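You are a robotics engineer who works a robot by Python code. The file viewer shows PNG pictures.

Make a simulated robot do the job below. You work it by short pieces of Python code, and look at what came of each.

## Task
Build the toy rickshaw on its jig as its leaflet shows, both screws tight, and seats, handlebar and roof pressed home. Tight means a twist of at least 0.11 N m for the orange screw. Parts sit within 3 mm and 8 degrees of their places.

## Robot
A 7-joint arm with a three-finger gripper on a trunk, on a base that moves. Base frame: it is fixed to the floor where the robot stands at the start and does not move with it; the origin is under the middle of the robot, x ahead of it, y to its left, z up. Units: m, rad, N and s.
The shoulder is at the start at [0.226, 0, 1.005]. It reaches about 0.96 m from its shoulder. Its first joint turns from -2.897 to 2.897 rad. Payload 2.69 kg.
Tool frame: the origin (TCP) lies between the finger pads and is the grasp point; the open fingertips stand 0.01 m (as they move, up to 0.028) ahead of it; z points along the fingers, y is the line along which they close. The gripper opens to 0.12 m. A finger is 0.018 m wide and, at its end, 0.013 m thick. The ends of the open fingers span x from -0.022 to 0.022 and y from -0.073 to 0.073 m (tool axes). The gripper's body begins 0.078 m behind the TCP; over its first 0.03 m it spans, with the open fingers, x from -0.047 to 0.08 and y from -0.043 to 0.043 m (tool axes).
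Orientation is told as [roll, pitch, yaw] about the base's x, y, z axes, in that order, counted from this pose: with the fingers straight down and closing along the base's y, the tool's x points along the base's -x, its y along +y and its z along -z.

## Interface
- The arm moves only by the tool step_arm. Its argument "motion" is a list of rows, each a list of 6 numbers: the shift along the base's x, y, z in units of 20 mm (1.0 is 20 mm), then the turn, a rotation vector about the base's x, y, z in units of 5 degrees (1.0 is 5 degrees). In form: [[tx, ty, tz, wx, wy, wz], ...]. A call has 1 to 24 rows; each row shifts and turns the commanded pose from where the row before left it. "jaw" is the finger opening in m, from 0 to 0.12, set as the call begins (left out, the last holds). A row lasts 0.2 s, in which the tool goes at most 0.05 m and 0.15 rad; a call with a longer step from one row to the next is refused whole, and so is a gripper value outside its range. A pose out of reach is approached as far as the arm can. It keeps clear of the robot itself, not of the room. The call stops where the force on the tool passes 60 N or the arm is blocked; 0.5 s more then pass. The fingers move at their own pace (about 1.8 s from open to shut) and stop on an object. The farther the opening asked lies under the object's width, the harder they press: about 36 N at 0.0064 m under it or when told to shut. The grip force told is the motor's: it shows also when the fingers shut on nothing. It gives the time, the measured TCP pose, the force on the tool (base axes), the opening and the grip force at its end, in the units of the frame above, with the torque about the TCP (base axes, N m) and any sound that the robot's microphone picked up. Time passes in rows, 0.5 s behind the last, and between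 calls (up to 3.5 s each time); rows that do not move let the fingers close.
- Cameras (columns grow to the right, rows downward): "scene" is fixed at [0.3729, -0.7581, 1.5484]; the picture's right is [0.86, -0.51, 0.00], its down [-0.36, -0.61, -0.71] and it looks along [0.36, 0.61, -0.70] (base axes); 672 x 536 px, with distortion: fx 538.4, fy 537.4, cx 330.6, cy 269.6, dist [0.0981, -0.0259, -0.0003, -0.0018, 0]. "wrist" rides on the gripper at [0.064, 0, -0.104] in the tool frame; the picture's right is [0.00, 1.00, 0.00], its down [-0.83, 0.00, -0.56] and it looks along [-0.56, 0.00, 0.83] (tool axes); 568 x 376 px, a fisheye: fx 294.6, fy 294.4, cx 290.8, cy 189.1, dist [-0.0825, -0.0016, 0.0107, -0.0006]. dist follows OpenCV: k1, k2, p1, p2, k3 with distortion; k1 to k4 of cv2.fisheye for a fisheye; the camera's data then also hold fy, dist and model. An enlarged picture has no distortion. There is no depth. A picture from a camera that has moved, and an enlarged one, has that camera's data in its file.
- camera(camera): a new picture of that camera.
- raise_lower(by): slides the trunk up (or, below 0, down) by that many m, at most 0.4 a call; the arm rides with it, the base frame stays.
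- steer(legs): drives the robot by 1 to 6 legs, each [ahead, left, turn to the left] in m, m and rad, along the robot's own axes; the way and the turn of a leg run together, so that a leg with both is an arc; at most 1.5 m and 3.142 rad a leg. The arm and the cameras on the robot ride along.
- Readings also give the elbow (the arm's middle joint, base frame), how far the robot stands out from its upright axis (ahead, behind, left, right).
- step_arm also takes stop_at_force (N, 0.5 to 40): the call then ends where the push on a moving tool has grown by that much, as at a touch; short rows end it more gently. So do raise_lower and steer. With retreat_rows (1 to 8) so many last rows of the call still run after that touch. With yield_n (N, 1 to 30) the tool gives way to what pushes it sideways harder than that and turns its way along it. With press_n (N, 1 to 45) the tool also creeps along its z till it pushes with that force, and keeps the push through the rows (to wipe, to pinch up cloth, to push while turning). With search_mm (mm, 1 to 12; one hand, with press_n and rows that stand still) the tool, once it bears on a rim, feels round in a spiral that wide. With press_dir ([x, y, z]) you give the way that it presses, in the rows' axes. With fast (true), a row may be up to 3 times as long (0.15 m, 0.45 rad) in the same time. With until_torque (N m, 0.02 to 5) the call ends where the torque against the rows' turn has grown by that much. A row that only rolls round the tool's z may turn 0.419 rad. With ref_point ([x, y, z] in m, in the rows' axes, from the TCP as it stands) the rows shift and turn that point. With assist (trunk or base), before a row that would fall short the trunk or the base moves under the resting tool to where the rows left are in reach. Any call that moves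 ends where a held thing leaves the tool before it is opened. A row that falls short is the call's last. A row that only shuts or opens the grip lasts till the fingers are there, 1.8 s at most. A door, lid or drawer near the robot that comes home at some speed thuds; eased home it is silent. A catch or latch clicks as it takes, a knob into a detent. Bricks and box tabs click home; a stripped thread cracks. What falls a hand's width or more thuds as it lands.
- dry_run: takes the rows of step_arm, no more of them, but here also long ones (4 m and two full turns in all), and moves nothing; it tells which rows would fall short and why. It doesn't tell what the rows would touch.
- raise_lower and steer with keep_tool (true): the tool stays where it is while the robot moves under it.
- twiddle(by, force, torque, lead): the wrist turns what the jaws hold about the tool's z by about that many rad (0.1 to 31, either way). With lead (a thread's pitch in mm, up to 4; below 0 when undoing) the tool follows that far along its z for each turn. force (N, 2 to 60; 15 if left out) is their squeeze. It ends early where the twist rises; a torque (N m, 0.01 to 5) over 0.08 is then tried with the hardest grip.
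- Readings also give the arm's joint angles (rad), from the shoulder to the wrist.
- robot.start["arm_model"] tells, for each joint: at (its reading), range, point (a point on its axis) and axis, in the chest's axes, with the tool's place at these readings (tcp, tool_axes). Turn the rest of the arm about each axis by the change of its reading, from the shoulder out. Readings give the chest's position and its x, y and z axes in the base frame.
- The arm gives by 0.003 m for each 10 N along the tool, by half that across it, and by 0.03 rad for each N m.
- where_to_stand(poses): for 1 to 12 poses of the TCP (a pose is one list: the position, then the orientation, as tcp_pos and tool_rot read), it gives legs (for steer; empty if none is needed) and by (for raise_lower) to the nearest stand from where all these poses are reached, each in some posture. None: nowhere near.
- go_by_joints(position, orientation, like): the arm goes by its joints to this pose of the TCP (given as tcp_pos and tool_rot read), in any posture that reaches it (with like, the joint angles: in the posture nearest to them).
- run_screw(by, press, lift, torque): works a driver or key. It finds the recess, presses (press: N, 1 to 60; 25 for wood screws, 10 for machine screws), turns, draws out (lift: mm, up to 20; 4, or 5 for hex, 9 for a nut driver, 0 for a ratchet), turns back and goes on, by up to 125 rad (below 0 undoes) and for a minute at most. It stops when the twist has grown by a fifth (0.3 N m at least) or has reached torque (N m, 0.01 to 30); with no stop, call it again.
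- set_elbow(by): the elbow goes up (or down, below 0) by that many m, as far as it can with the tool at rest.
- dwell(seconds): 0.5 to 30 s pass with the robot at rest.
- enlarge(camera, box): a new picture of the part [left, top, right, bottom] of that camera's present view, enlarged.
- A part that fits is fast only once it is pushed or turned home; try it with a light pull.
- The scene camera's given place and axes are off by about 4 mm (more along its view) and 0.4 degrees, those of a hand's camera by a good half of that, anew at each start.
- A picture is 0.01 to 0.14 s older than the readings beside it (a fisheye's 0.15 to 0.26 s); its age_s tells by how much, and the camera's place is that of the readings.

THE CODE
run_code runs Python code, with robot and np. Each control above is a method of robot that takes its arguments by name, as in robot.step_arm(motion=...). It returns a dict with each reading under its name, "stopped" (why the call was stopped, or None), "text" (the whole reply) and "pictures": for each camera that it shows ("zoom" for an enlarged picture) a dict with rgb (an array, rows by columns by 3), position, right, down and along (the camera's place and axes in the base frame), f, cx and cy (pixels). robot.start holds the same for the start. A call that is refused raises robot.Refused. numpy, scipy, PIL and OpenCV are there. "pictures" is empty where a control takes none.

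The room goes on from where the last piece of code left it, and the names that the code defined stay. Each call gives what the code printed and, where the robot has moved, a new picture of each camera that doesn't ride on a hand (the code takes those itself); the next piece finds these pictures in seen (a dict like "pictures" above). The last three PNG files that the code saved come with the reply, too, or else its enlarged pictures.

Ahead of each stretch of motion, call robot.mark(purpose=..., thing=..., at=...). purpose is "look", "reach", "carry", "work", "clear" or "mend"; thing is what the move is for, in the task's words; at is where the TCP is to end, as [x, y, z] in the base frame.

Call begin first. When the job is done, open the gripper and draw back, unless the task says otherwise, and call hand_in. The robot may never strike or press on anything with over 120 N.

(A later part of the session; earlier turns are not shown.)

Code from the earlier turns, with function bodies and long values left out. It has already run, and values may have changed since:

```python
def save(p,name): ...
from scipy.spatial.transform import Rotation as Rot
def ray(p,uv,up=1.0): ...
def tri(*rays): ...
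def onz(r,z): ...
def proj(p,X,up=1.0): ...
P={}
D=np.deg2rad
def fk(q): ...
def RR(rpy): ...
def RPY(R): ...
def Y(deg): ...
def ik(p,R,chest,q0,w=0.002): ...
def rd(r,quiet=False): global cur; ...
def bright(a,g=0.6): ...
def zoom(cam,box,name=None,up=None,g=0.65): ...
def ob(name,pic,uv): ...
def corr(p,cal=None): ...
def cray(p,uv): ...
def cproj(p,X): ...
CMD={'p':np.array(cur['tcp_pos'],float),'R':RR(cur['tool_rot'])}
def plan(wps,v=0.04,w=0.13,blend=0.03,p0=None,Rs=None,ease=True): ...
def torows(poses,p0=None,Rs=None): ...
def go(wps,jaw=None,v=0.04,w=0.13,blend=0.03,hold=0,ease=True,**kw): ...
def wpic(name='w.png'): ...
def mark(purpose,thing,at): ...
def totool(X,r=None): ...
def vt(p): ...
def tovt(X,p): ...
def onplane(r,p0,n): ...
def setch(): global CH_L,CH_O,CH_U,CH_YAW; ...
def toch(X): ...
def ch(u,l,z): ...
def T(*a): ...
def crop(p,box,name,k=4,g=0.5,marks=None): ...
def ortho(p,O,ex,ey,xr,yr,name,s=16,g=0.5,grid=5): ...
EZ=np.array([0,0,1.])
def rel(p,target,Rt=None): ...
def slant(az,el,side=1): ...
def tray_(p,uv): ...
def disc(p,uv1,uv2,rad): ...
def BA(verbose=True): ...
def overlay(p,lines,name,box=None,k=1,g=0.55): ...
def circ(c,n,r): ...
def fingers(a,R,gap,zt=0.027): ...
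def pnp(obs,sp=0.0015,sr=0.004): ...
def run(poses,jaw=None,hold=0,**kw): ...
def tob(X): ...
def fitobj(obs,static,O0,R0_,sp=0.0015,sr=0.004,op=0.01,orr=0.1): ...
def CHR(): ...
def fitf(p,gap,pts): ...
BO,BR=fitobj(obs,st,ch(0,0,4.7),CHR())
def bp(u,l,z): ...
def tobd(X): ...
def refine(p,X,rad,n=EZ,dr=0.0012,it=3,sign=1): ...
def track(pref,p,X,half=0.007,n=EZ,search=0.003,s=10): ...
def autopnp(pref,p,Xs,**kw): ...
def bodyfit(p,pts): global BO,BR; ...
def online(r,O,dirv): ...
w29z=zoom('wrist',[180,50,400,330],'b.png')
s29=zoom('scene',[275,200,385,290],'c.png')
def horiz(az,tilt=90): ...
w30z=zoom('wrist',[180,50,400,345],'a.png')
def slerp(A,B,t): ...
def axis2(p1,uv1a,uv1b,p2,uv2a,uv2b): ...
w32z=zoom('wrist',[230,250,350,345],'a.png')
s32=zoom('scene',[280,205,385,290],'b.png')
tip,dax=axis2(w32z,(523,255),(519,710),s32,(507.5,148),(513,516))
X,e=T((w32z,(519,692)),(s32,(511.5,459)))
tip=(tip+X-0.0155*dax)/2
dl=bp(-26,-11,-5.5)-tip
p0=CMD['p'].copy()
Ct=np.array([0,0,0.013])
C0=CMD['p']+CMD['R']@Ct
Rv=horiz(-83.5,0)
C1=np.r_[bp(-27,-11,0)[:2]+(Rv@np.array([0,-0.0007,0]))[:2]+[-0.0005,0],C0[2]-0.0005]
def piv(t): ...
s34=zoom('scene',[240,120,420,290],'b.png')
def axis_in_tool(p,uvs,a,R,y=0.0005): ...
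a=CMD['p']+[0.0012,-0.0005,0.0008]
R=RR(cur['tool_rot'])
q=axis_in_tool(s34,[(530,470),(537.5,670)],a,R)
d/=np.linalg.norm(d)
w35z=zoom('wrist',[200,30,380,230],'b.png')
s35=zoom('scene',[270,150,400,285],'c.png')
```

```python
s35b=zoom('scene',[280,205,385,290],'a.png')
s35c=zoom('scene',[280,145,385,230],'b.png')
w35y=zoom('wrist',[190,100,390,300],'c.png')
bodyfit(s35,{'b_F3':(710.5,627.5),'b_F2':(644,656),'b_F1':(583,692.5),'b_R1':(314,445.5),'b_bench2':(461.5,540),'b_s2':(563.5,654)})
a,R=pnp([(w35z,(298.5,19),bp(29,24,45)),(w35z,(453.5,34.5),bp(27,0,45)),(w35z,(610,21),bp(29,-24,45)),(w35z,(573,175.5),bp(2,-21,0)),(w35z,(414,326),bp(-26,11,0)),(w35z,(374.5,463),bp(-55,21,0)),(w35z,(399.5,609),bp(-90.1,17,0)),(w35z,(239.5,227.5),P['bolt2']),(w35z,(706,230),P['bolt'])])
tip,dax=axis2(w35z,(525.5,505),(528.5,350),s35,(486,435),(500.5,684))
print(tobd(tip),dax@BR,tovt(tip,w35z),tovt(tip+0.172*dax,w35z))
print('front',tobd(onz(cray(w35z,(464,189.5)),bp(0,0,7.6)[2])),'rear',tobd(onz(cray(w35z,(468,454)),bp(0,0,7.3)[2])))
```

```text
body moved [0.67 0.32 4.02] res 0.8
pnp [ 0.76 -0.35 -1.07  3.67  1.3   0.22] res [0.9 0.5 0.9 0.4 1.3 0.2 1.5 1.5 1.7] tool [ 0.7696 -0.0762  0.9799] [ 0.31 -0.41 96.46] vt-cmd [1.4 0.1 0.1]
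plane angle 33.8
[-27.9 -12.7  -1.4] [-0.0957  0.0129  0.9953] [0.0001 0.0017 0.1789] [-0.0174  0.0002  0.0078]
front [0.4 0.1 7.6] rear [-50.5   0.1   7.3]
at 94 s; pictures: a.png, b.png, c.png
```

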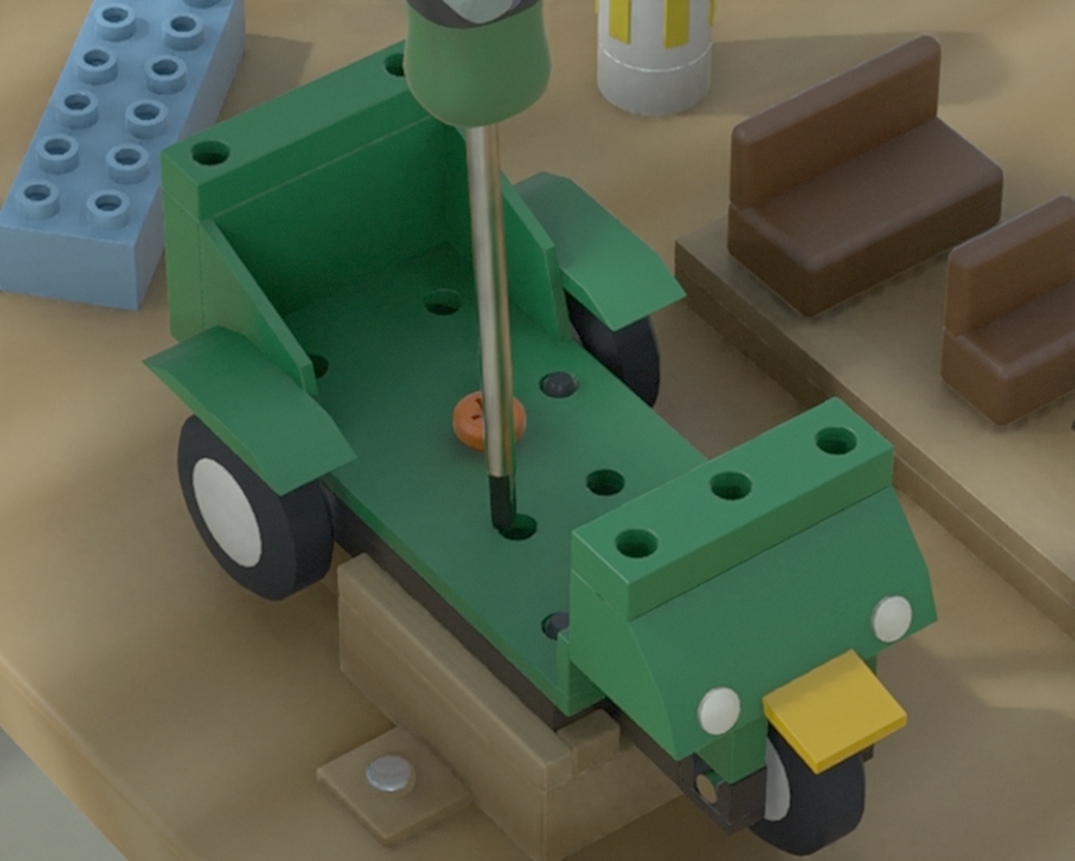

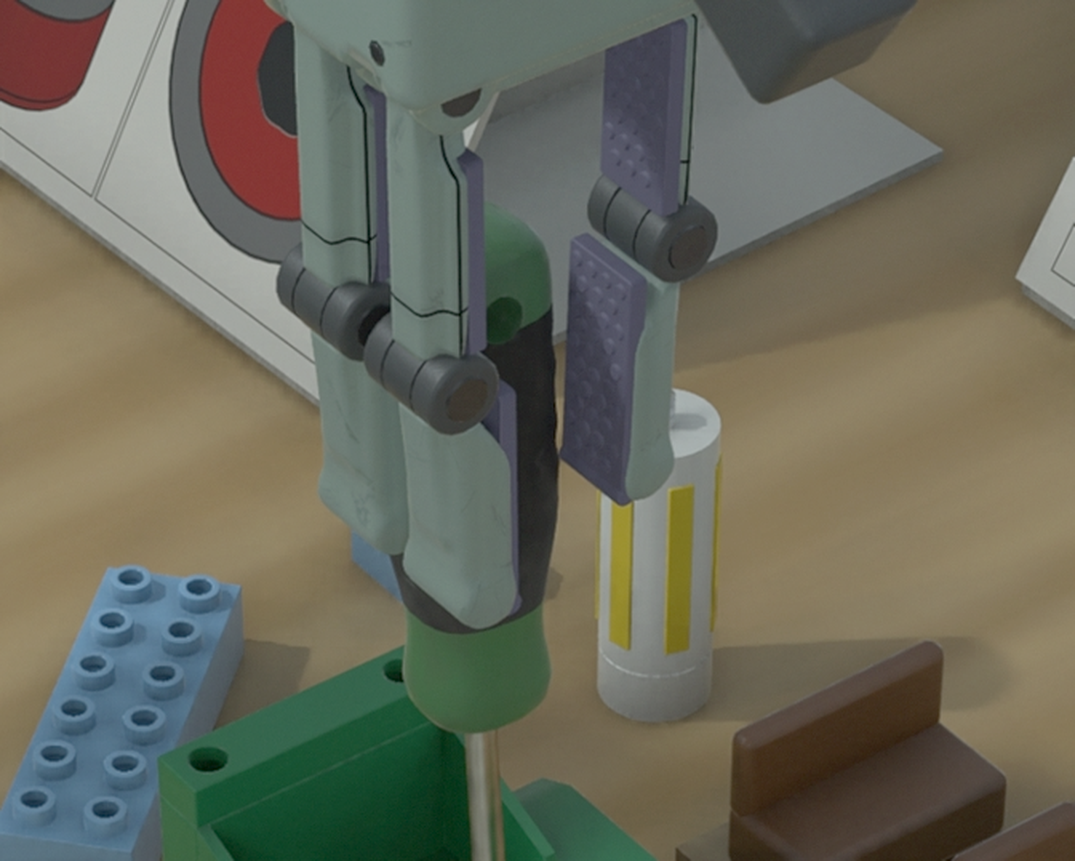

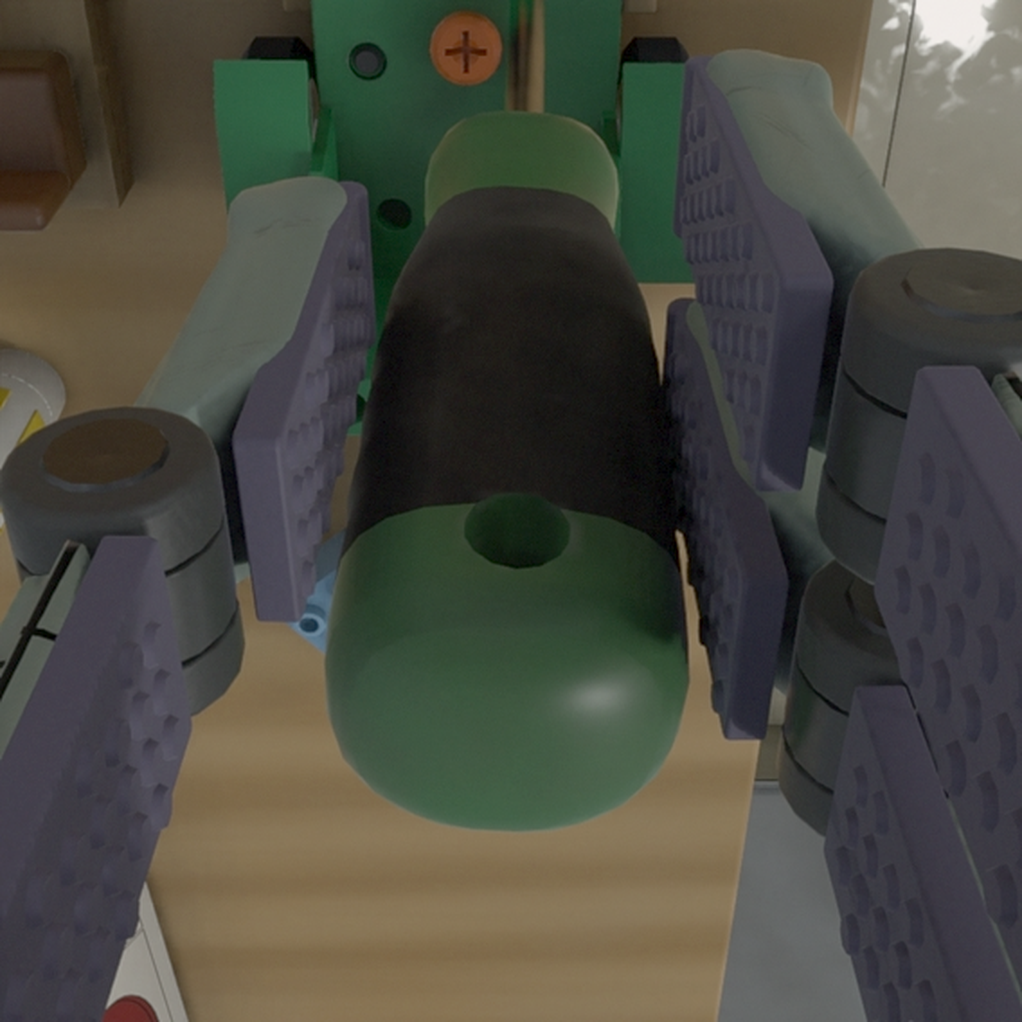

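```python
tip,dax=axis2(w35z,(525.5,505),(528.5,350),s35b,(482.5,133),(502.5,531))
print(tobd(tip),dax@BR);DT=tovt(tip,w35z);DA=dax@R;print(DT,DA)
print('rear wall top edge',tobd(onz(cray(s35b,(198,182)),bp(0,0,45)[2])),tobd(onz(cray(s29,(481,114)),bp(0,0,45)[2])))
def align(a,b):
    v=np.cross(a,b);return Rot.from_rotvec(v/np.linalg.norm(v)*np.arcsin(np.linalg.norm(v))).as_matrix()
lean=D(15.5);dd=-np.sin(lean)*BR[:,0]+np.cos(lean)*EZ
dR=align(dax,dd);Rl=dR@R
tgt=bp(-88.5,17,-4)+0.010*dd
gp,gR=rel(w35z,tgt-Rl@DT,Rl)
p0=CMD['p'].copy();R_=CMD['R'].copy()
def tip_pose(tipw,Rr): return (tipw-Rr@DT,Rr)
t0=p0+R_@DT;t1=gp+gR@DT
wps=[tip_pose(t0+[0,0,0.016],R_)+(0.008,),tip_pose((t0+t1)/2+[0,0,0.02],slerp(R_,gR,0.5)),tip_pose(t1+0.010*dd+0.002*BR[:,0],gR),(gp,gR,0.006)]
ps=plan(wps,v=0.015,w=0.06,blend=0.008);print(len(ps),robot.dry_run(motion=torows(ps))['text'])
mark('mend','screwdriver',gp-0.01*dd)
run(ps,hold=2)
w36z=zoom('wrist',[200,0,380,180],'a.png')
s36=zoom('scene',[275,180,380,265],'b.png')
```

```text
plane angle 34.1
[-28.6 -12.7  -2.2] [-0.0841  0.0129  0.9964]
[-0.0006  0.0017  0.1798] [-0.0904 -0.0085 -0.9959]
rear wall top edge [-107.   -31.1   44.9] [-105.4   31.    44.9]
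12 every row is in reach
t 96.9 p [0.7857, 0.0217, 0.9863] rot [-0.4  10.71 96.54] F [0.5, -0.7, -0.7] M [-0.02, 0.0, 0.01] gap 0.031 grip 8.1 q [-1.698, 1.775, 1.084, 2.077, 0.99, 1.759, 0.916] stop: None ['mean force: [-0.47, -0.03, -0.57]', "joints allow a turn about the tool's z of: [2.094, -0.698]"]
   meas-cmd mm [ 0.6 -0.4  1.5] deg [-0.02  0.28 -0.15]
at 97 s; pictures: scene, a.png, b.png
```

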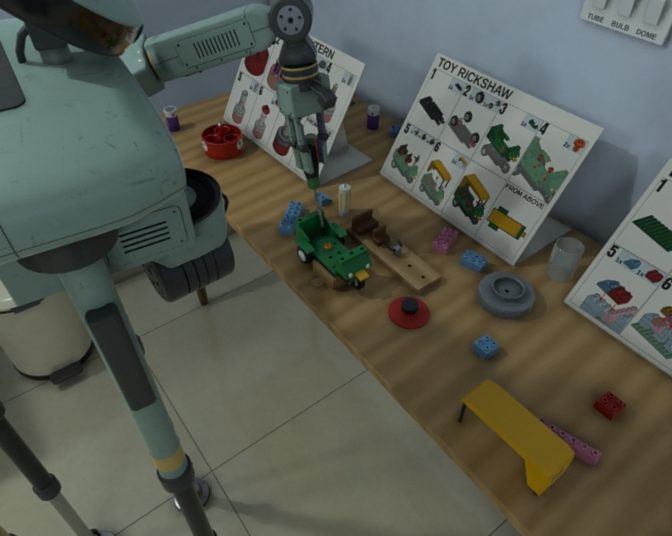

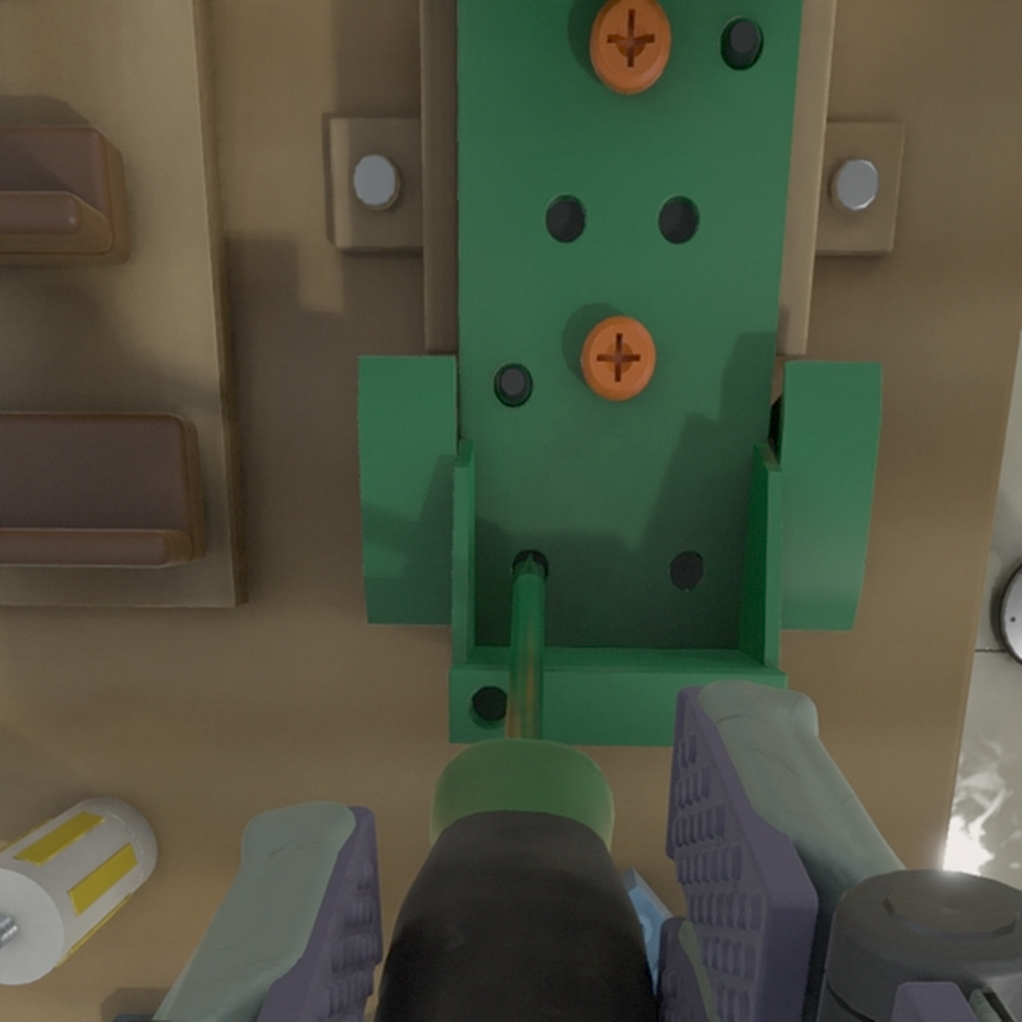

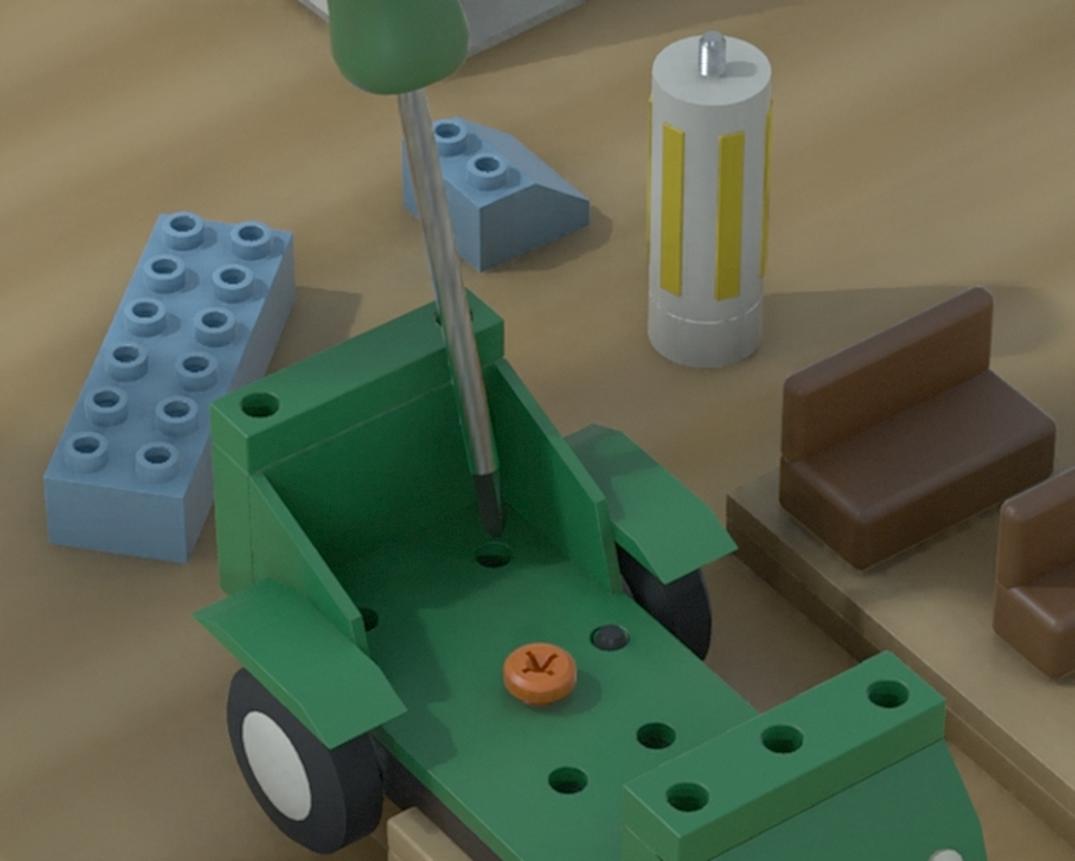

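```python
a,R=pnp([(w36z,(742,43.5),bp(2,-21,0)),(w36z,(565.5,219),bp(-26,11,0)),(w36z,(679,220),bp(-26,-11,0)),(w36z,(513.5,385.5),bp(-55,21,0)),(w36z,(687,571),bp(-90.1,-17,0)),(w36z,(489.5,707),bp(-113.2,24,45)),(w36z,(374.5,182),P['bolt2']),(w36z,(856,184),P['bolt'])])
tip,dax=axis2(w36z,(523.5,735),(529.5,580),s36,(412.5,100),(495,537))
print(tobd(tip),dax@BR,tovt(tip,w36z),dax@R,'at wall top',tobd(tip+dax*(bp(0,0,45)[2]-tip[2])/dax[2]))
print('wall edge',tobd(onz(cray(w36z,(600,670.5)),bp(0,0,45)[2])),'tip by wrist ray',tobd(onz(cray(w36z,(530,556)),tip[2])))
```

```text
pnp [-0.83 -0.19 -1.58  0.16  1.63 -2.04] res [1.2 0.4 0.9 0.6 0.8 0.6 1.9 1. ] tool [0.7862 0.0216 0.9847] [-0.52 10.8  96.55] vt-cmd [ 1.1 -0.5 -0.1]
plane angle 28.3
[-89.1  16.9   5.5] [-0.2758  0.0039  0.9612] [-0.0005  0.0019  0.1799] [-0.09   -0.0154 -0.9958] at wall top [-100.4   17.1   44.9]
wall edge [-106.2    3.3   44.9] tip by wrist ray [-87.3  17.    5.5]
at 97 s; pictures: none, as the robot has not moved
```

```python
DT=tovt(tip,w36z);DA=dax@R
p0=CMD['p'].copy()
go([(p0+BR@np.array([-0.0002,0,-0.0112]),None)],v=0.0016,stop_at_force=2.0,ease=False,hold=1)
w37z=zoom('wrist',[200,0,380,180],'a.png')
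s37=zoom('scene',[275,180,380,265],'b.png')
FL3=[bp(2,-21,0),bp(-26,11,0),bp(-26,-11,0),bp(-55,21,0),bp(-90.1,-17,0),P['bolt2'],P['bolt']]
a,R=autopnp(w36z,w37z,FL3);tip=a+R@DT;dax=R@DA;print(tobd(tip),tobd(tip+dax*(bp(0,0,45)[2]-tip[2])/dax[2]))
```

```text
t 98.9 p [0.7869, 0.0219, 0.9741] rot [-0.4  10.71 96.54] F [0.3, 0.3, -0.9] M [0.0, 0.01, -0.01] gap 0.031 grip 8.4 q [-1.7, 1.761, 1.103, 2.094, 1.009, 1.745, 0.916] stop: None ["joints allow a turn about the tool's z of: [2.094, -0.873]"]
   meas-cmd mm [ 1.9 -0.4  0.5] deg [-0.02  0.28 -0.15]
[749.6  24.5] 0.65; [567.2 207.5] 0.95; [684.  208.6] 0.96; [512.6 380.5] 0.96; [694.2 574. ] 0.71; [370.6 169.9] 0.92; [867.6 173.4] 0.96; 
pnp [-0.49 -1.35 -0.58 -1.75  0.36 -3.72] res [0.2 0.3 0.2 0.2 0.6 0.2 0.5] tool [0.7865 0.0218 0.9742] [-0.44 10.88 96.55] vt-cmd [ 1.5 -0.5  0.5]
[-89.  17.  -5.] [-103.4   17.3   44.9]
at 99 s; pictures: scene, a.png, b.png
```

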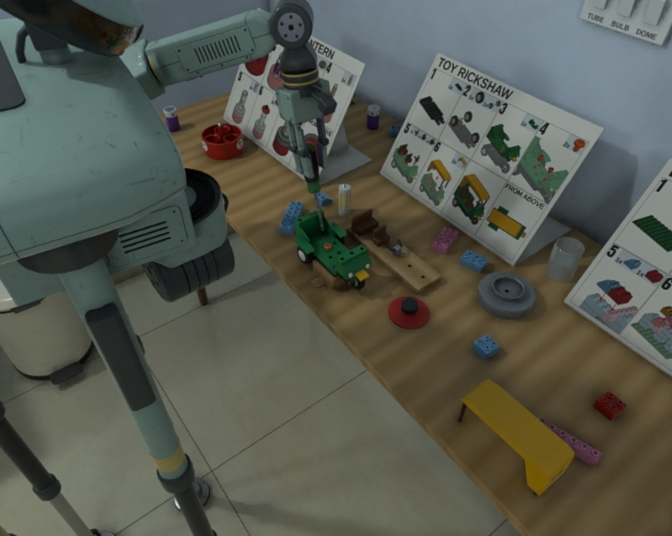

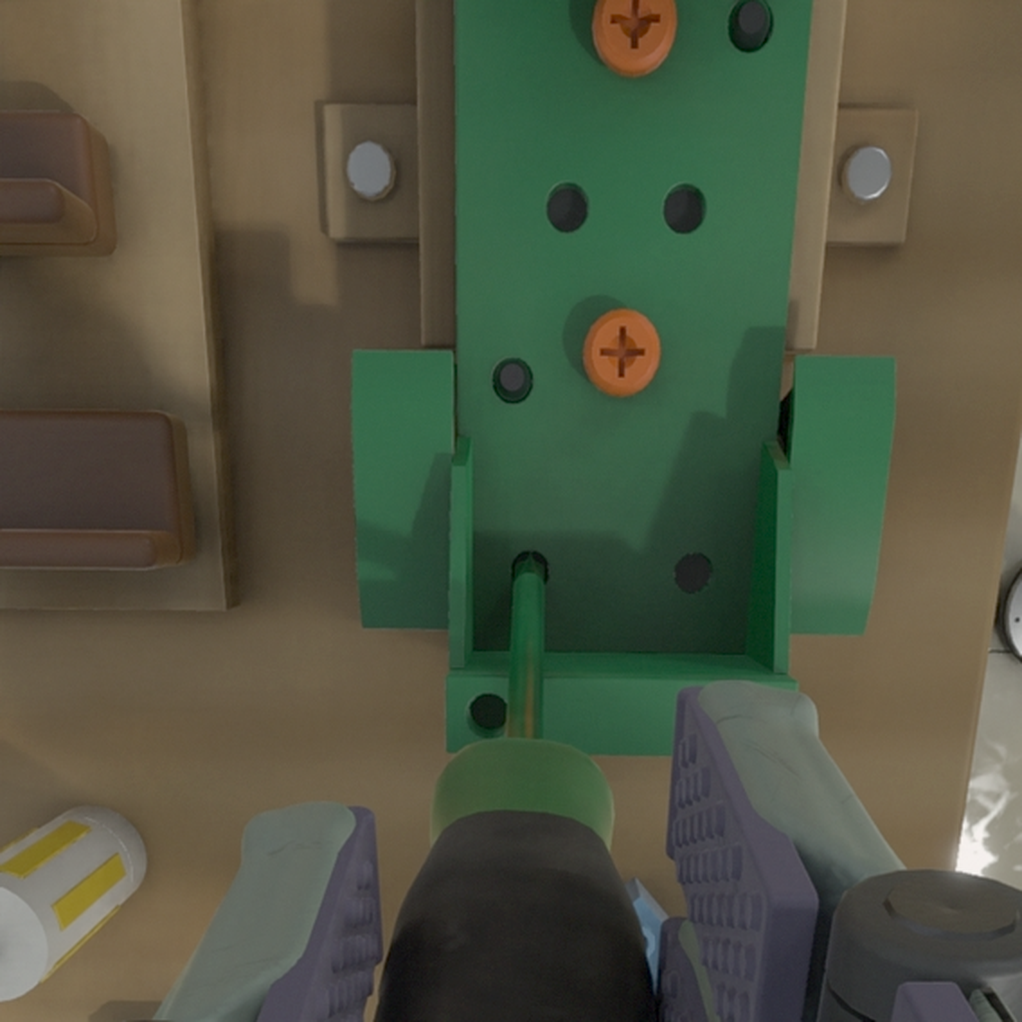

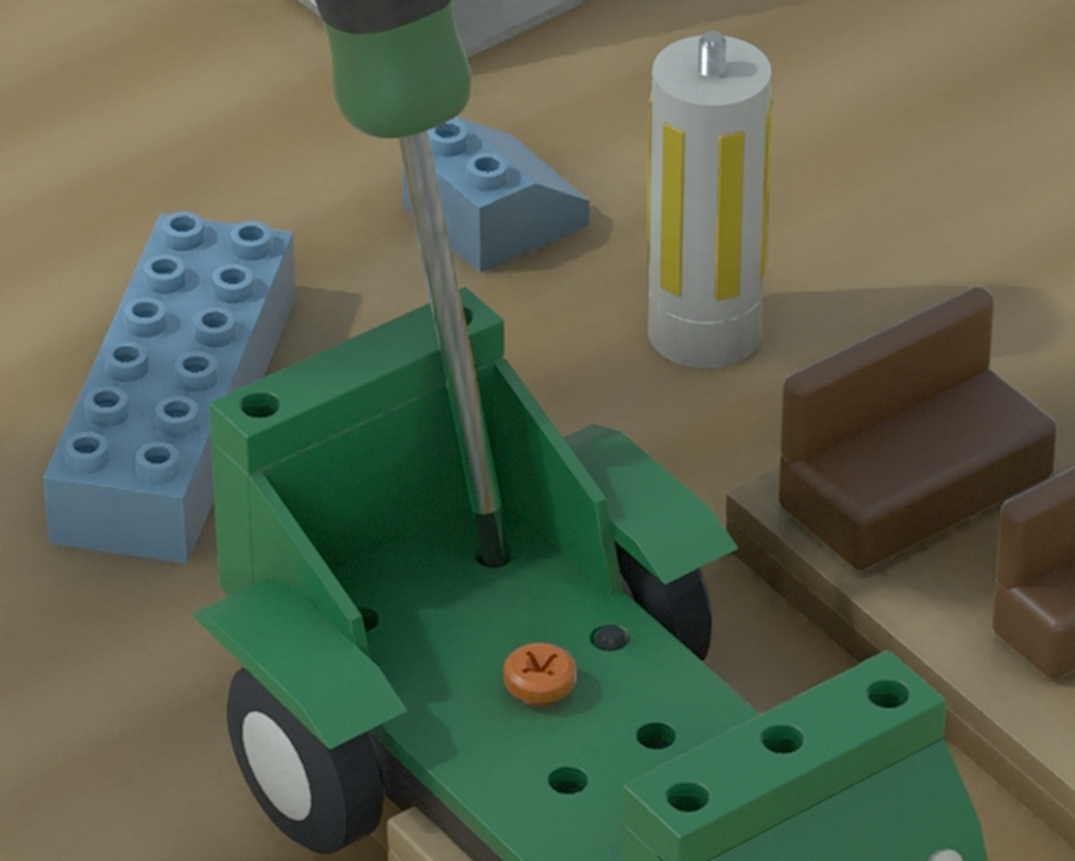

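```python
p0=CMD['p'].copy();R_=CMD['R'].copy();t0=p0+R_@DT
d2=dax+BR[:,1]*(-0.024);d2/=np.linalg.norm(d2);R1=align(dax,d2)@R_
mark('mend','screwdriver',t0-R1@DT-0.016*R1[:,0])
run([(t0-slerp(R_,R1,0.5)@DT,slerp(R_,R1,0.5)),(t0-R1@DT,R1)])
# about the tip, swing the hand's axis onto the driver's
R2=R1@Rot.from_rotvec([0,np.arctan2(0.09,0.9958)+0.008,0]).as_matrix()
print((-R2[:,2])@BR,d2@BR)
ps=[(CMD['p'],CMD['R'])]*2+[(t0-slerp(R1,R2,t)@DT,slerp(R1,R2,t)) for t in (0.2,0.5,0.8,1)]
run(ps,jaw=0.036,hold=2)
w38z=zoom('wrist',[200,0,380,180],'a.png')
s38=zoom('scene',[275,180,380,265],'b.png')
w38y=zoom('wrist',[190,90,390,290],'c.png')
```

```text
t 99.6 p [0.7828, 0.0216, 0.9744] rot [-1.6  10.43 96.66] F [0.3, -0.2, -1.2] M [-0.01, -0.06, 0.0] gap 0.031 grip 8.2 q [-1.723, 1.754, 1.087, 2.119, 1.014, 1.737, 0.911] stop: None ["joints allow a turn about the tool's z of: [2.094, -0.873]"]
   meas-cmd mm [ 2.  -0.2  0.8] deg [ 0.26  0.45 -0.19]
[-0.2819 -0.0388  0.9586] [-0.2771 -0.0188  0.9607]
t 101.6 p [0.7811, 0.0387, 0.9698] rot [-1.72 16.21 96.66] F [0.3, -0.5, 0.8] M [-0.01, -0.01, -0.01] gap 0.0363 grip 0.0 q [-1.752, 1.684, 1.098, 2.07, 0.997, 1.745, 0.979] stop: None ['mean force: [-0.2, 0.36, -0.13]', "joints allow a turn about the tool's z of: [2.094, -1.222]"]
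   meas-cmd mm [ 2.3 -0.2  0.3] deg [ 0.1   0.36 -0.01]
at 102 s; pictures: scene, a.png, b.png, c.png
```

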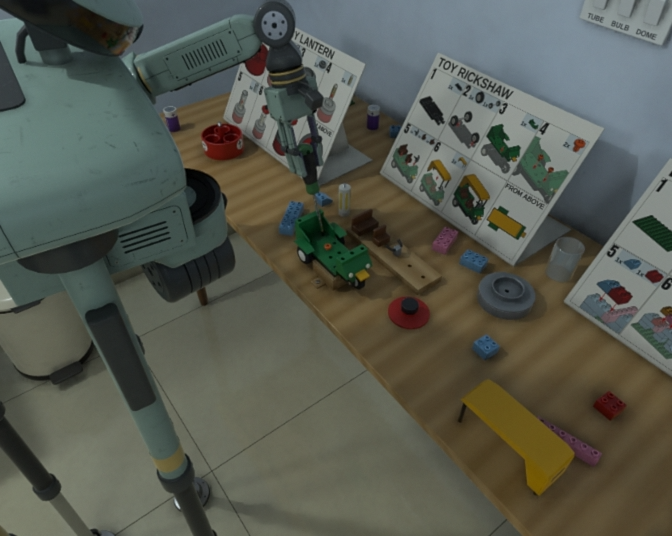

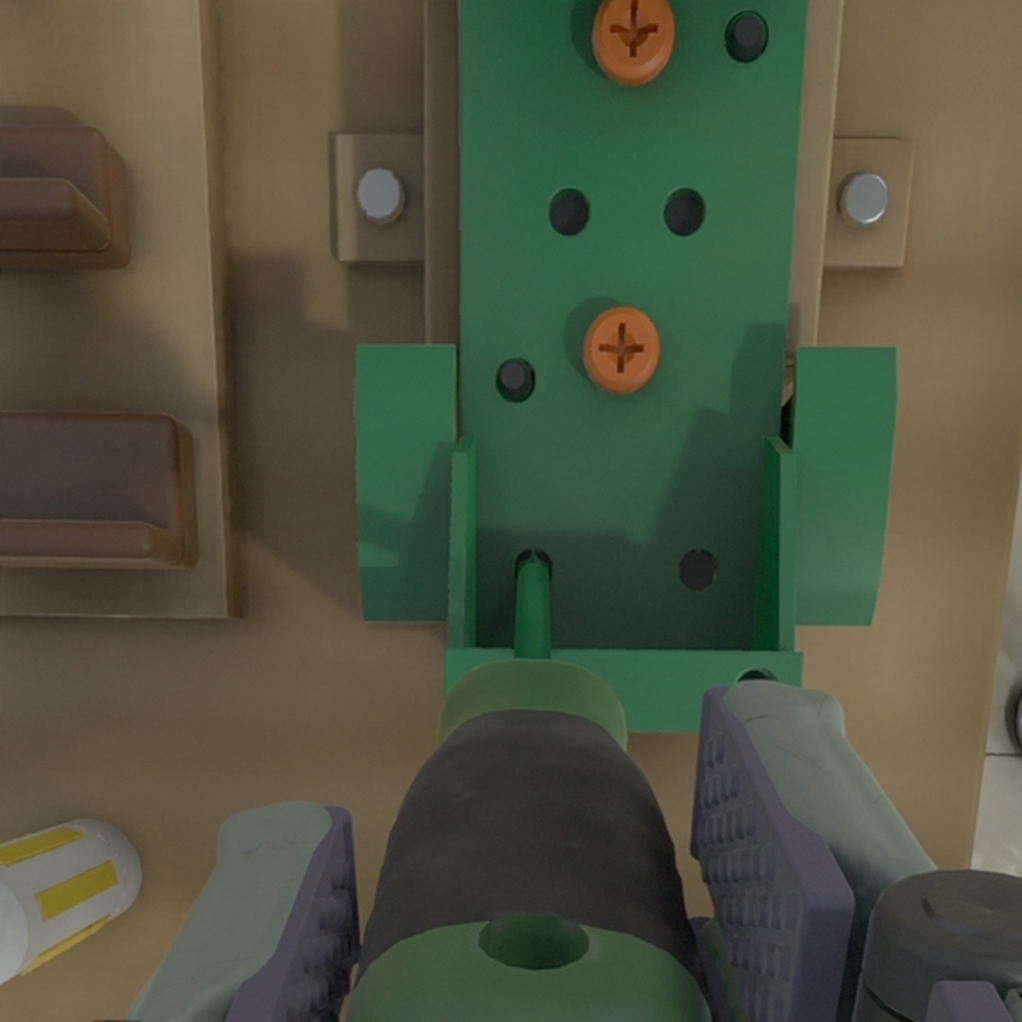

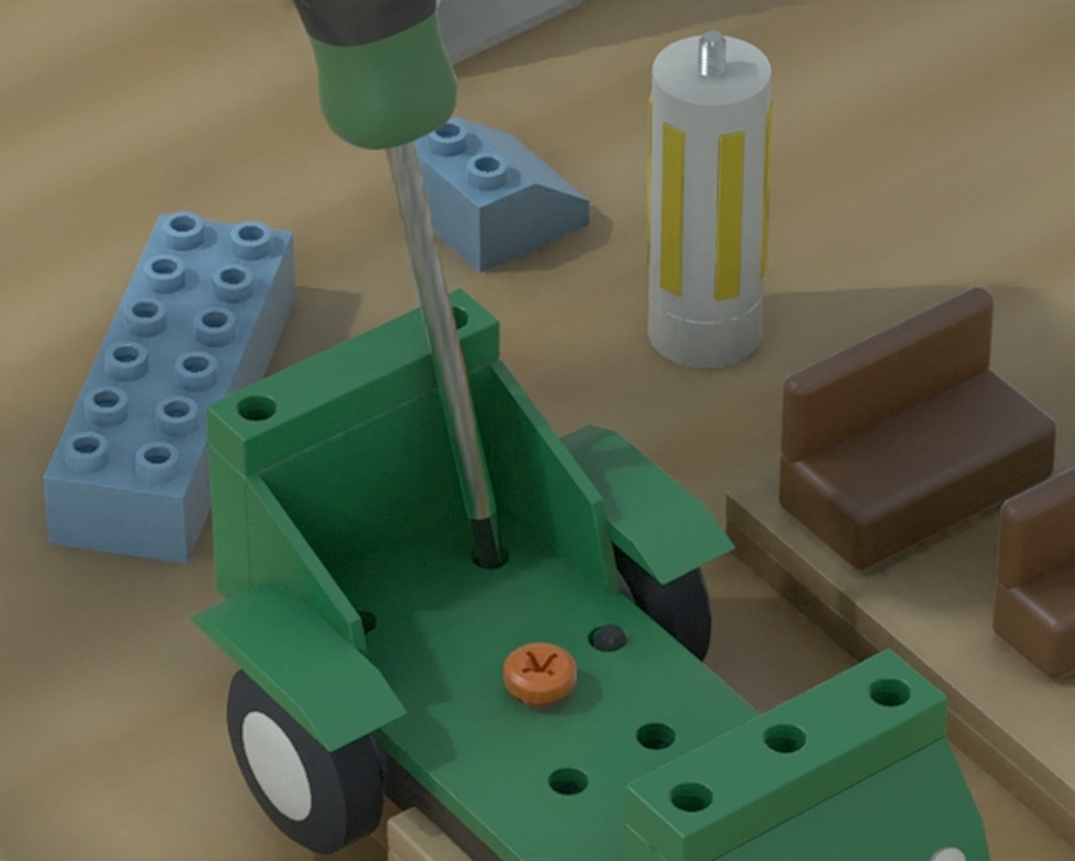

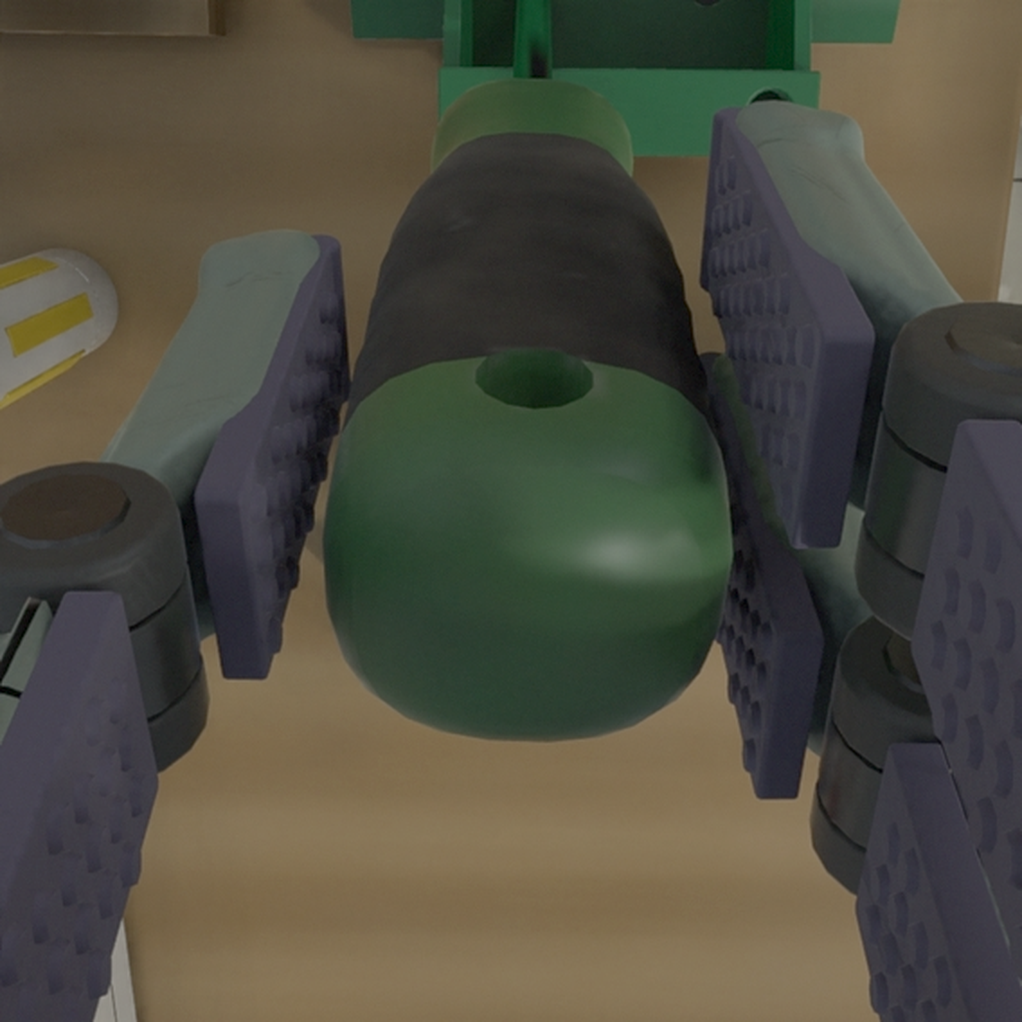

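```python
bodyfit(s38,{'b_F3':(890,692.5),'b_F2':(785,738.5),'b_F1':(691,797),'b_R1':(256.5,408.5),'b_s1':(568,781.5),'b_s2':(655.5,736)})
a,R=pnp([(w38z,(747,37),bp(2,-21,0)),(w38z,(569,212),bp(-26,11,0)),(w38z,(685,212),bp(-26,-11,0)),(w38z,(516,380.5),bp(-55,21,0)),(w38z,(698,570),bp(-90.1,-17,0)),(w38z,(378.5,194.5),P['bolt2']),(w38z,(866,198),P['bolt'])])
tip,dax=axis2(w38y,(533,60),(528,560),s38,(401.5,157),(491,558))
X=onplane(cray(s38,(482.5,513)),tip,np.cross(dax,R[:,0]));print('band',tovt(X,w38z),'axis',dax@R,'pad',tovt(X+0.157*dax,w38z),'tip',tovt(X-0.0155*dax,w38z),tobd(X-0.0155*dax))
for p,uv in [(w38y,(534,379)),(w35y,(517,531))]:
    o,d=tray_(p,uv)
    for z in (-0.009,-0.0105,-0.012): print(z,o+d*(z-o[2])/d[2])
# hole's apparent width gives its distance too
for p,l_,r_ in [(w38y,(476,379),(593,379)),(w35y,(464,531),(570,531)),(w29z,(501,235),(553,235)),(w30z,(505,324),(573,324))]:
    o,d1=tray_(p,l_);_,d2=tray_(p,r_);m=(d1+d2)/2;print(np.linalg.norm(d1-d2),o+m*0.0089/np.linalg.norm(d1-d2))
print(tovt(P['drv_hole'],w29z))
```

```text
body moved [ 0.25 -0.28 11.99] res 0.5
pnp [ 0.63 -1.02 -0.18  0.38 -0.02 -1.77] res [1.3 0.3 0.7 0.3 0.9 1.5 1.6] tool [0.7811 0.0374 0.9692] [-1.56 16.24 96.68] vt-cmd [ 2.3 -1.5 -0.3]
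plane angle 29.3
band [0.0008 0.0024 0.1631] axis [-0.0068 -0.0079 -0.9999] pad [-0.0003  0.0012  0.0061] tip [0.0009 0.0025 0.1786] [-87.8  17.2  -4.4]
-0.009 [ 0.012   0.0014 -0.009 ]
-0.0105 [ 0.0128  0.0014 -0.0105]
-0.012 [ 0.0136  0.0014 -0.012 ]
-0.009 [-0.0086  0.0001 -0.009 ]
-0.0105 [-0.0074  0.0001 -0.0105]
-0.012 [-0.0063  0.0001 -0.012 ]
0.08596148480038888 [ 0.0133  0.0014 -0.0114]
0.07899866005631986 [-0.0057  0.0001 -0.0128]
0.055224245371146535 [0.0153 0.0018 0.0517]
0.07942931551898194 [0.0175 0.0031 0.0001]
[0.0169 0.0017 0.0474]
at 102 s; pictures: none, as the robot has not moved
```

```python
mark('mend','screwdriver',CMD['p'])
go([(CMD['p']+R[:,1]*0.0008,None)],jaw=0.0,hold=1)
w39y=zoom('wrist',[190,90,390,290],'a.png')
DT=np.array([0.0005,0.001,0.179])
p0=CMD['p'].copy();R_=CMD['R'].copy();t0=p0+R_@DT
Rv=Y(96.5)
t1=bp(-51,0,7.3+7)+[-0.0012,0,0]
wps=[tip_pose(t0+[0,0,0.014]-0.001*BR[:,0],R_)+(0.006,),tip_pose((t0+t1)/2+[0,0,0.016],slerp(R_,Rv,0.55)),tip_pose(t1,Rv)]
ps=plan(wps,v=0.016,w=0.07,blend=0.008)
mark('carry','screwdriver',wps[-1][0])
run(ps,hold=2)
w40z=zoom('wrist',[225,5,355,135],'b.png')
s40=zoom('scene',[280,195,385,280],'c.png')
```

```text
t 102.8 p [0.7801, 0.0385, 0.9695] rot [-1.72 16.1  96.66] F [-0.2, -0.1, -0.2] M [-0.02, -0.02, 0.0] gap 0.0322 grip 35.7 q [-1.754, 1.684, 1.096, 2.072, 0.997, 1.747, 0.981] stop: None ["joints allow a turn about the tool's z of: [2.094, -1.222]"]
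   meas-cmd mm [ 2.1 -0.3  0. ] deg [ 0.21  0.37 -0.01]
t 105.5 p [0.7799, -0.0502, 0.9958] rot [ 0.4   0.23 96.66] F [0.7, -0.1, -0.6] M [0.0, 0.02, -0.01] gap 0.0322 grip 36.1 q [-1.564, 1.934, 1.045, 2.199, 0.956, 1.742, 0.663] stop: None ['mean force: [-0.15, 0.02, -1.09]', "joints allow a turn about the tool's z of: [2.443, 0.0]"]
   meas-cmd mm [3.5 0.6 0.1] deg [-0.27  0.37  0.16]
at 106 s; pictures: scene, a.png, b.png, c.png
```

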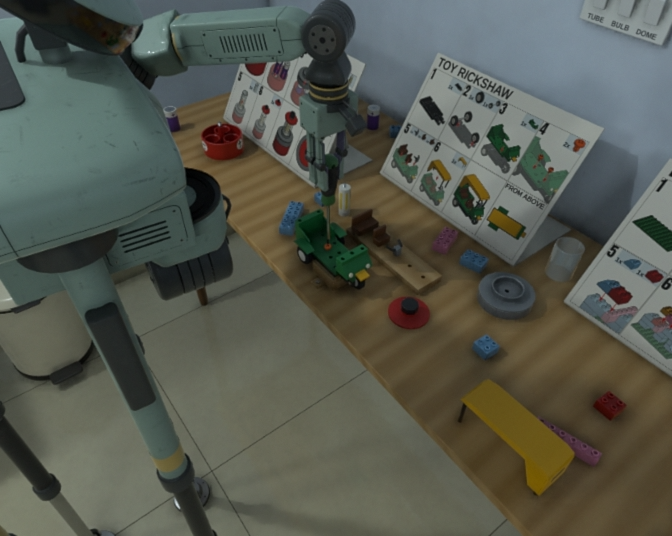

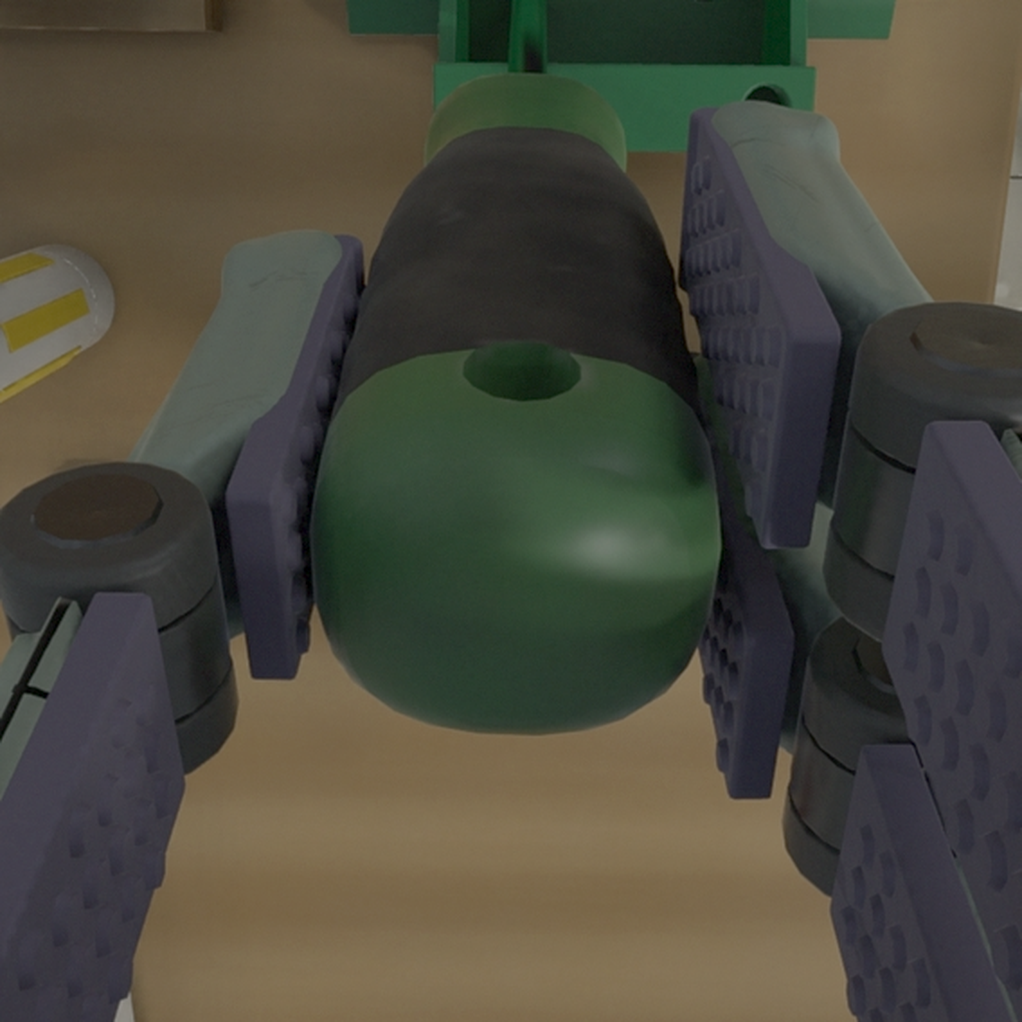

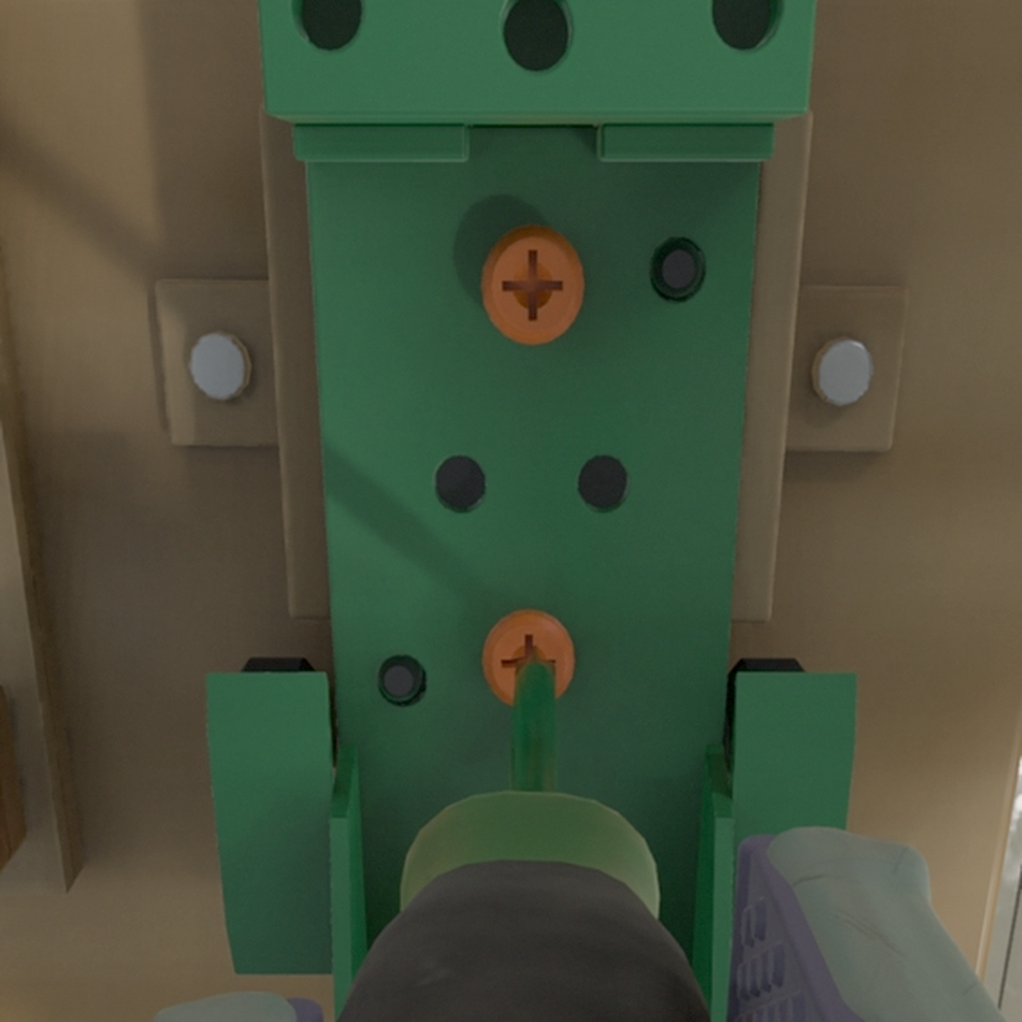

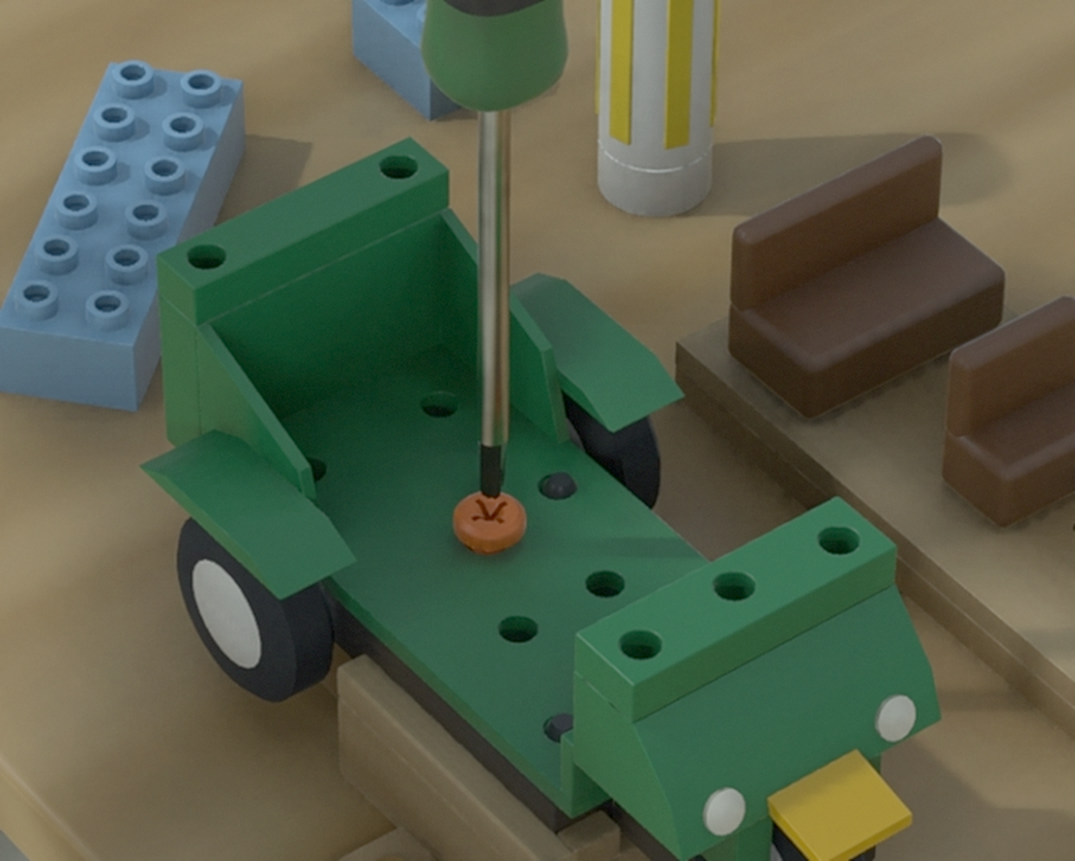

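```python
bodyfit(s40,{'b_F3':(839,540.5),'b_F2':(734,586.5),'b_F1':(640,645),'b_R1':(206,256.5),'b_R2':(399,167),'b_s1':(518,629.5),'b_s2':(605,584),'b_bench2':(439.5,404)})
a,R=pnp([(w40z,(678,269),bp(2,-21,0)),(w40z,(460,484),bp(-26,11,0)),(w40z,(603.5,483.5),bp(-26,-11,0)),(w40z,(402,680.5),bp(-55,21,0)),(w40z,(536.5,32),bp(27,0,45)),(w40z,(218,366),P['bolt2']),(w40z,(844,371),P['bolt'])])
SR,e=T((w40z,(528.5,663)),(s40,(489.5,511)));print('rear screw',tobd(SR),e)
SF=onz(cray(w40z,(532.5,286)),bp(0,0,7.8)[2]);print('front screw',tobd(SF))
tip,dax=axis2(w40z,(533,785),(535.5,680),s40,(494.5,118),(491.5,497))
X=onplane(cray(s40,(492,439.5)),tip,np.cross(dax,R[:,0]));print('tip',tobd(tip),tobd(X-0.0155*dax),dax@BR,tovt(tip,w40z))
print('wrist ray on tip plane',tobd(onz(cray(w40z,(536,661)),tip[2])))
```

```text
body moved [ 0.02  0.09 -1.09] res 0.7
pnp [ 0.93 -1.58 -2.02  6.22  1.75  0.59] res [1.  0.2 0.5 0.5 1.2 1.6 0.9] tool [ 0.7795 -0.052   0.9947] [ 0.45 -0.08 96.59] vt-cmd [ 3.1 -1.2 -1. ]
rear screw [-50.6   0.5   7.7] [0.04 0.04]
front screw [0.3 0.  7.8]
plane angle 36.0
tip [-48.6  -0.6  13.6] [-48.5  -0.6  13.3] [-0.0106  0.0164  0.9998] [0.0017 0.0019 0.1787]
wrist ray on tip plane [-49.   -0.6  13.6]
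at 106 s; pictures: none, as the robot has not moved
```

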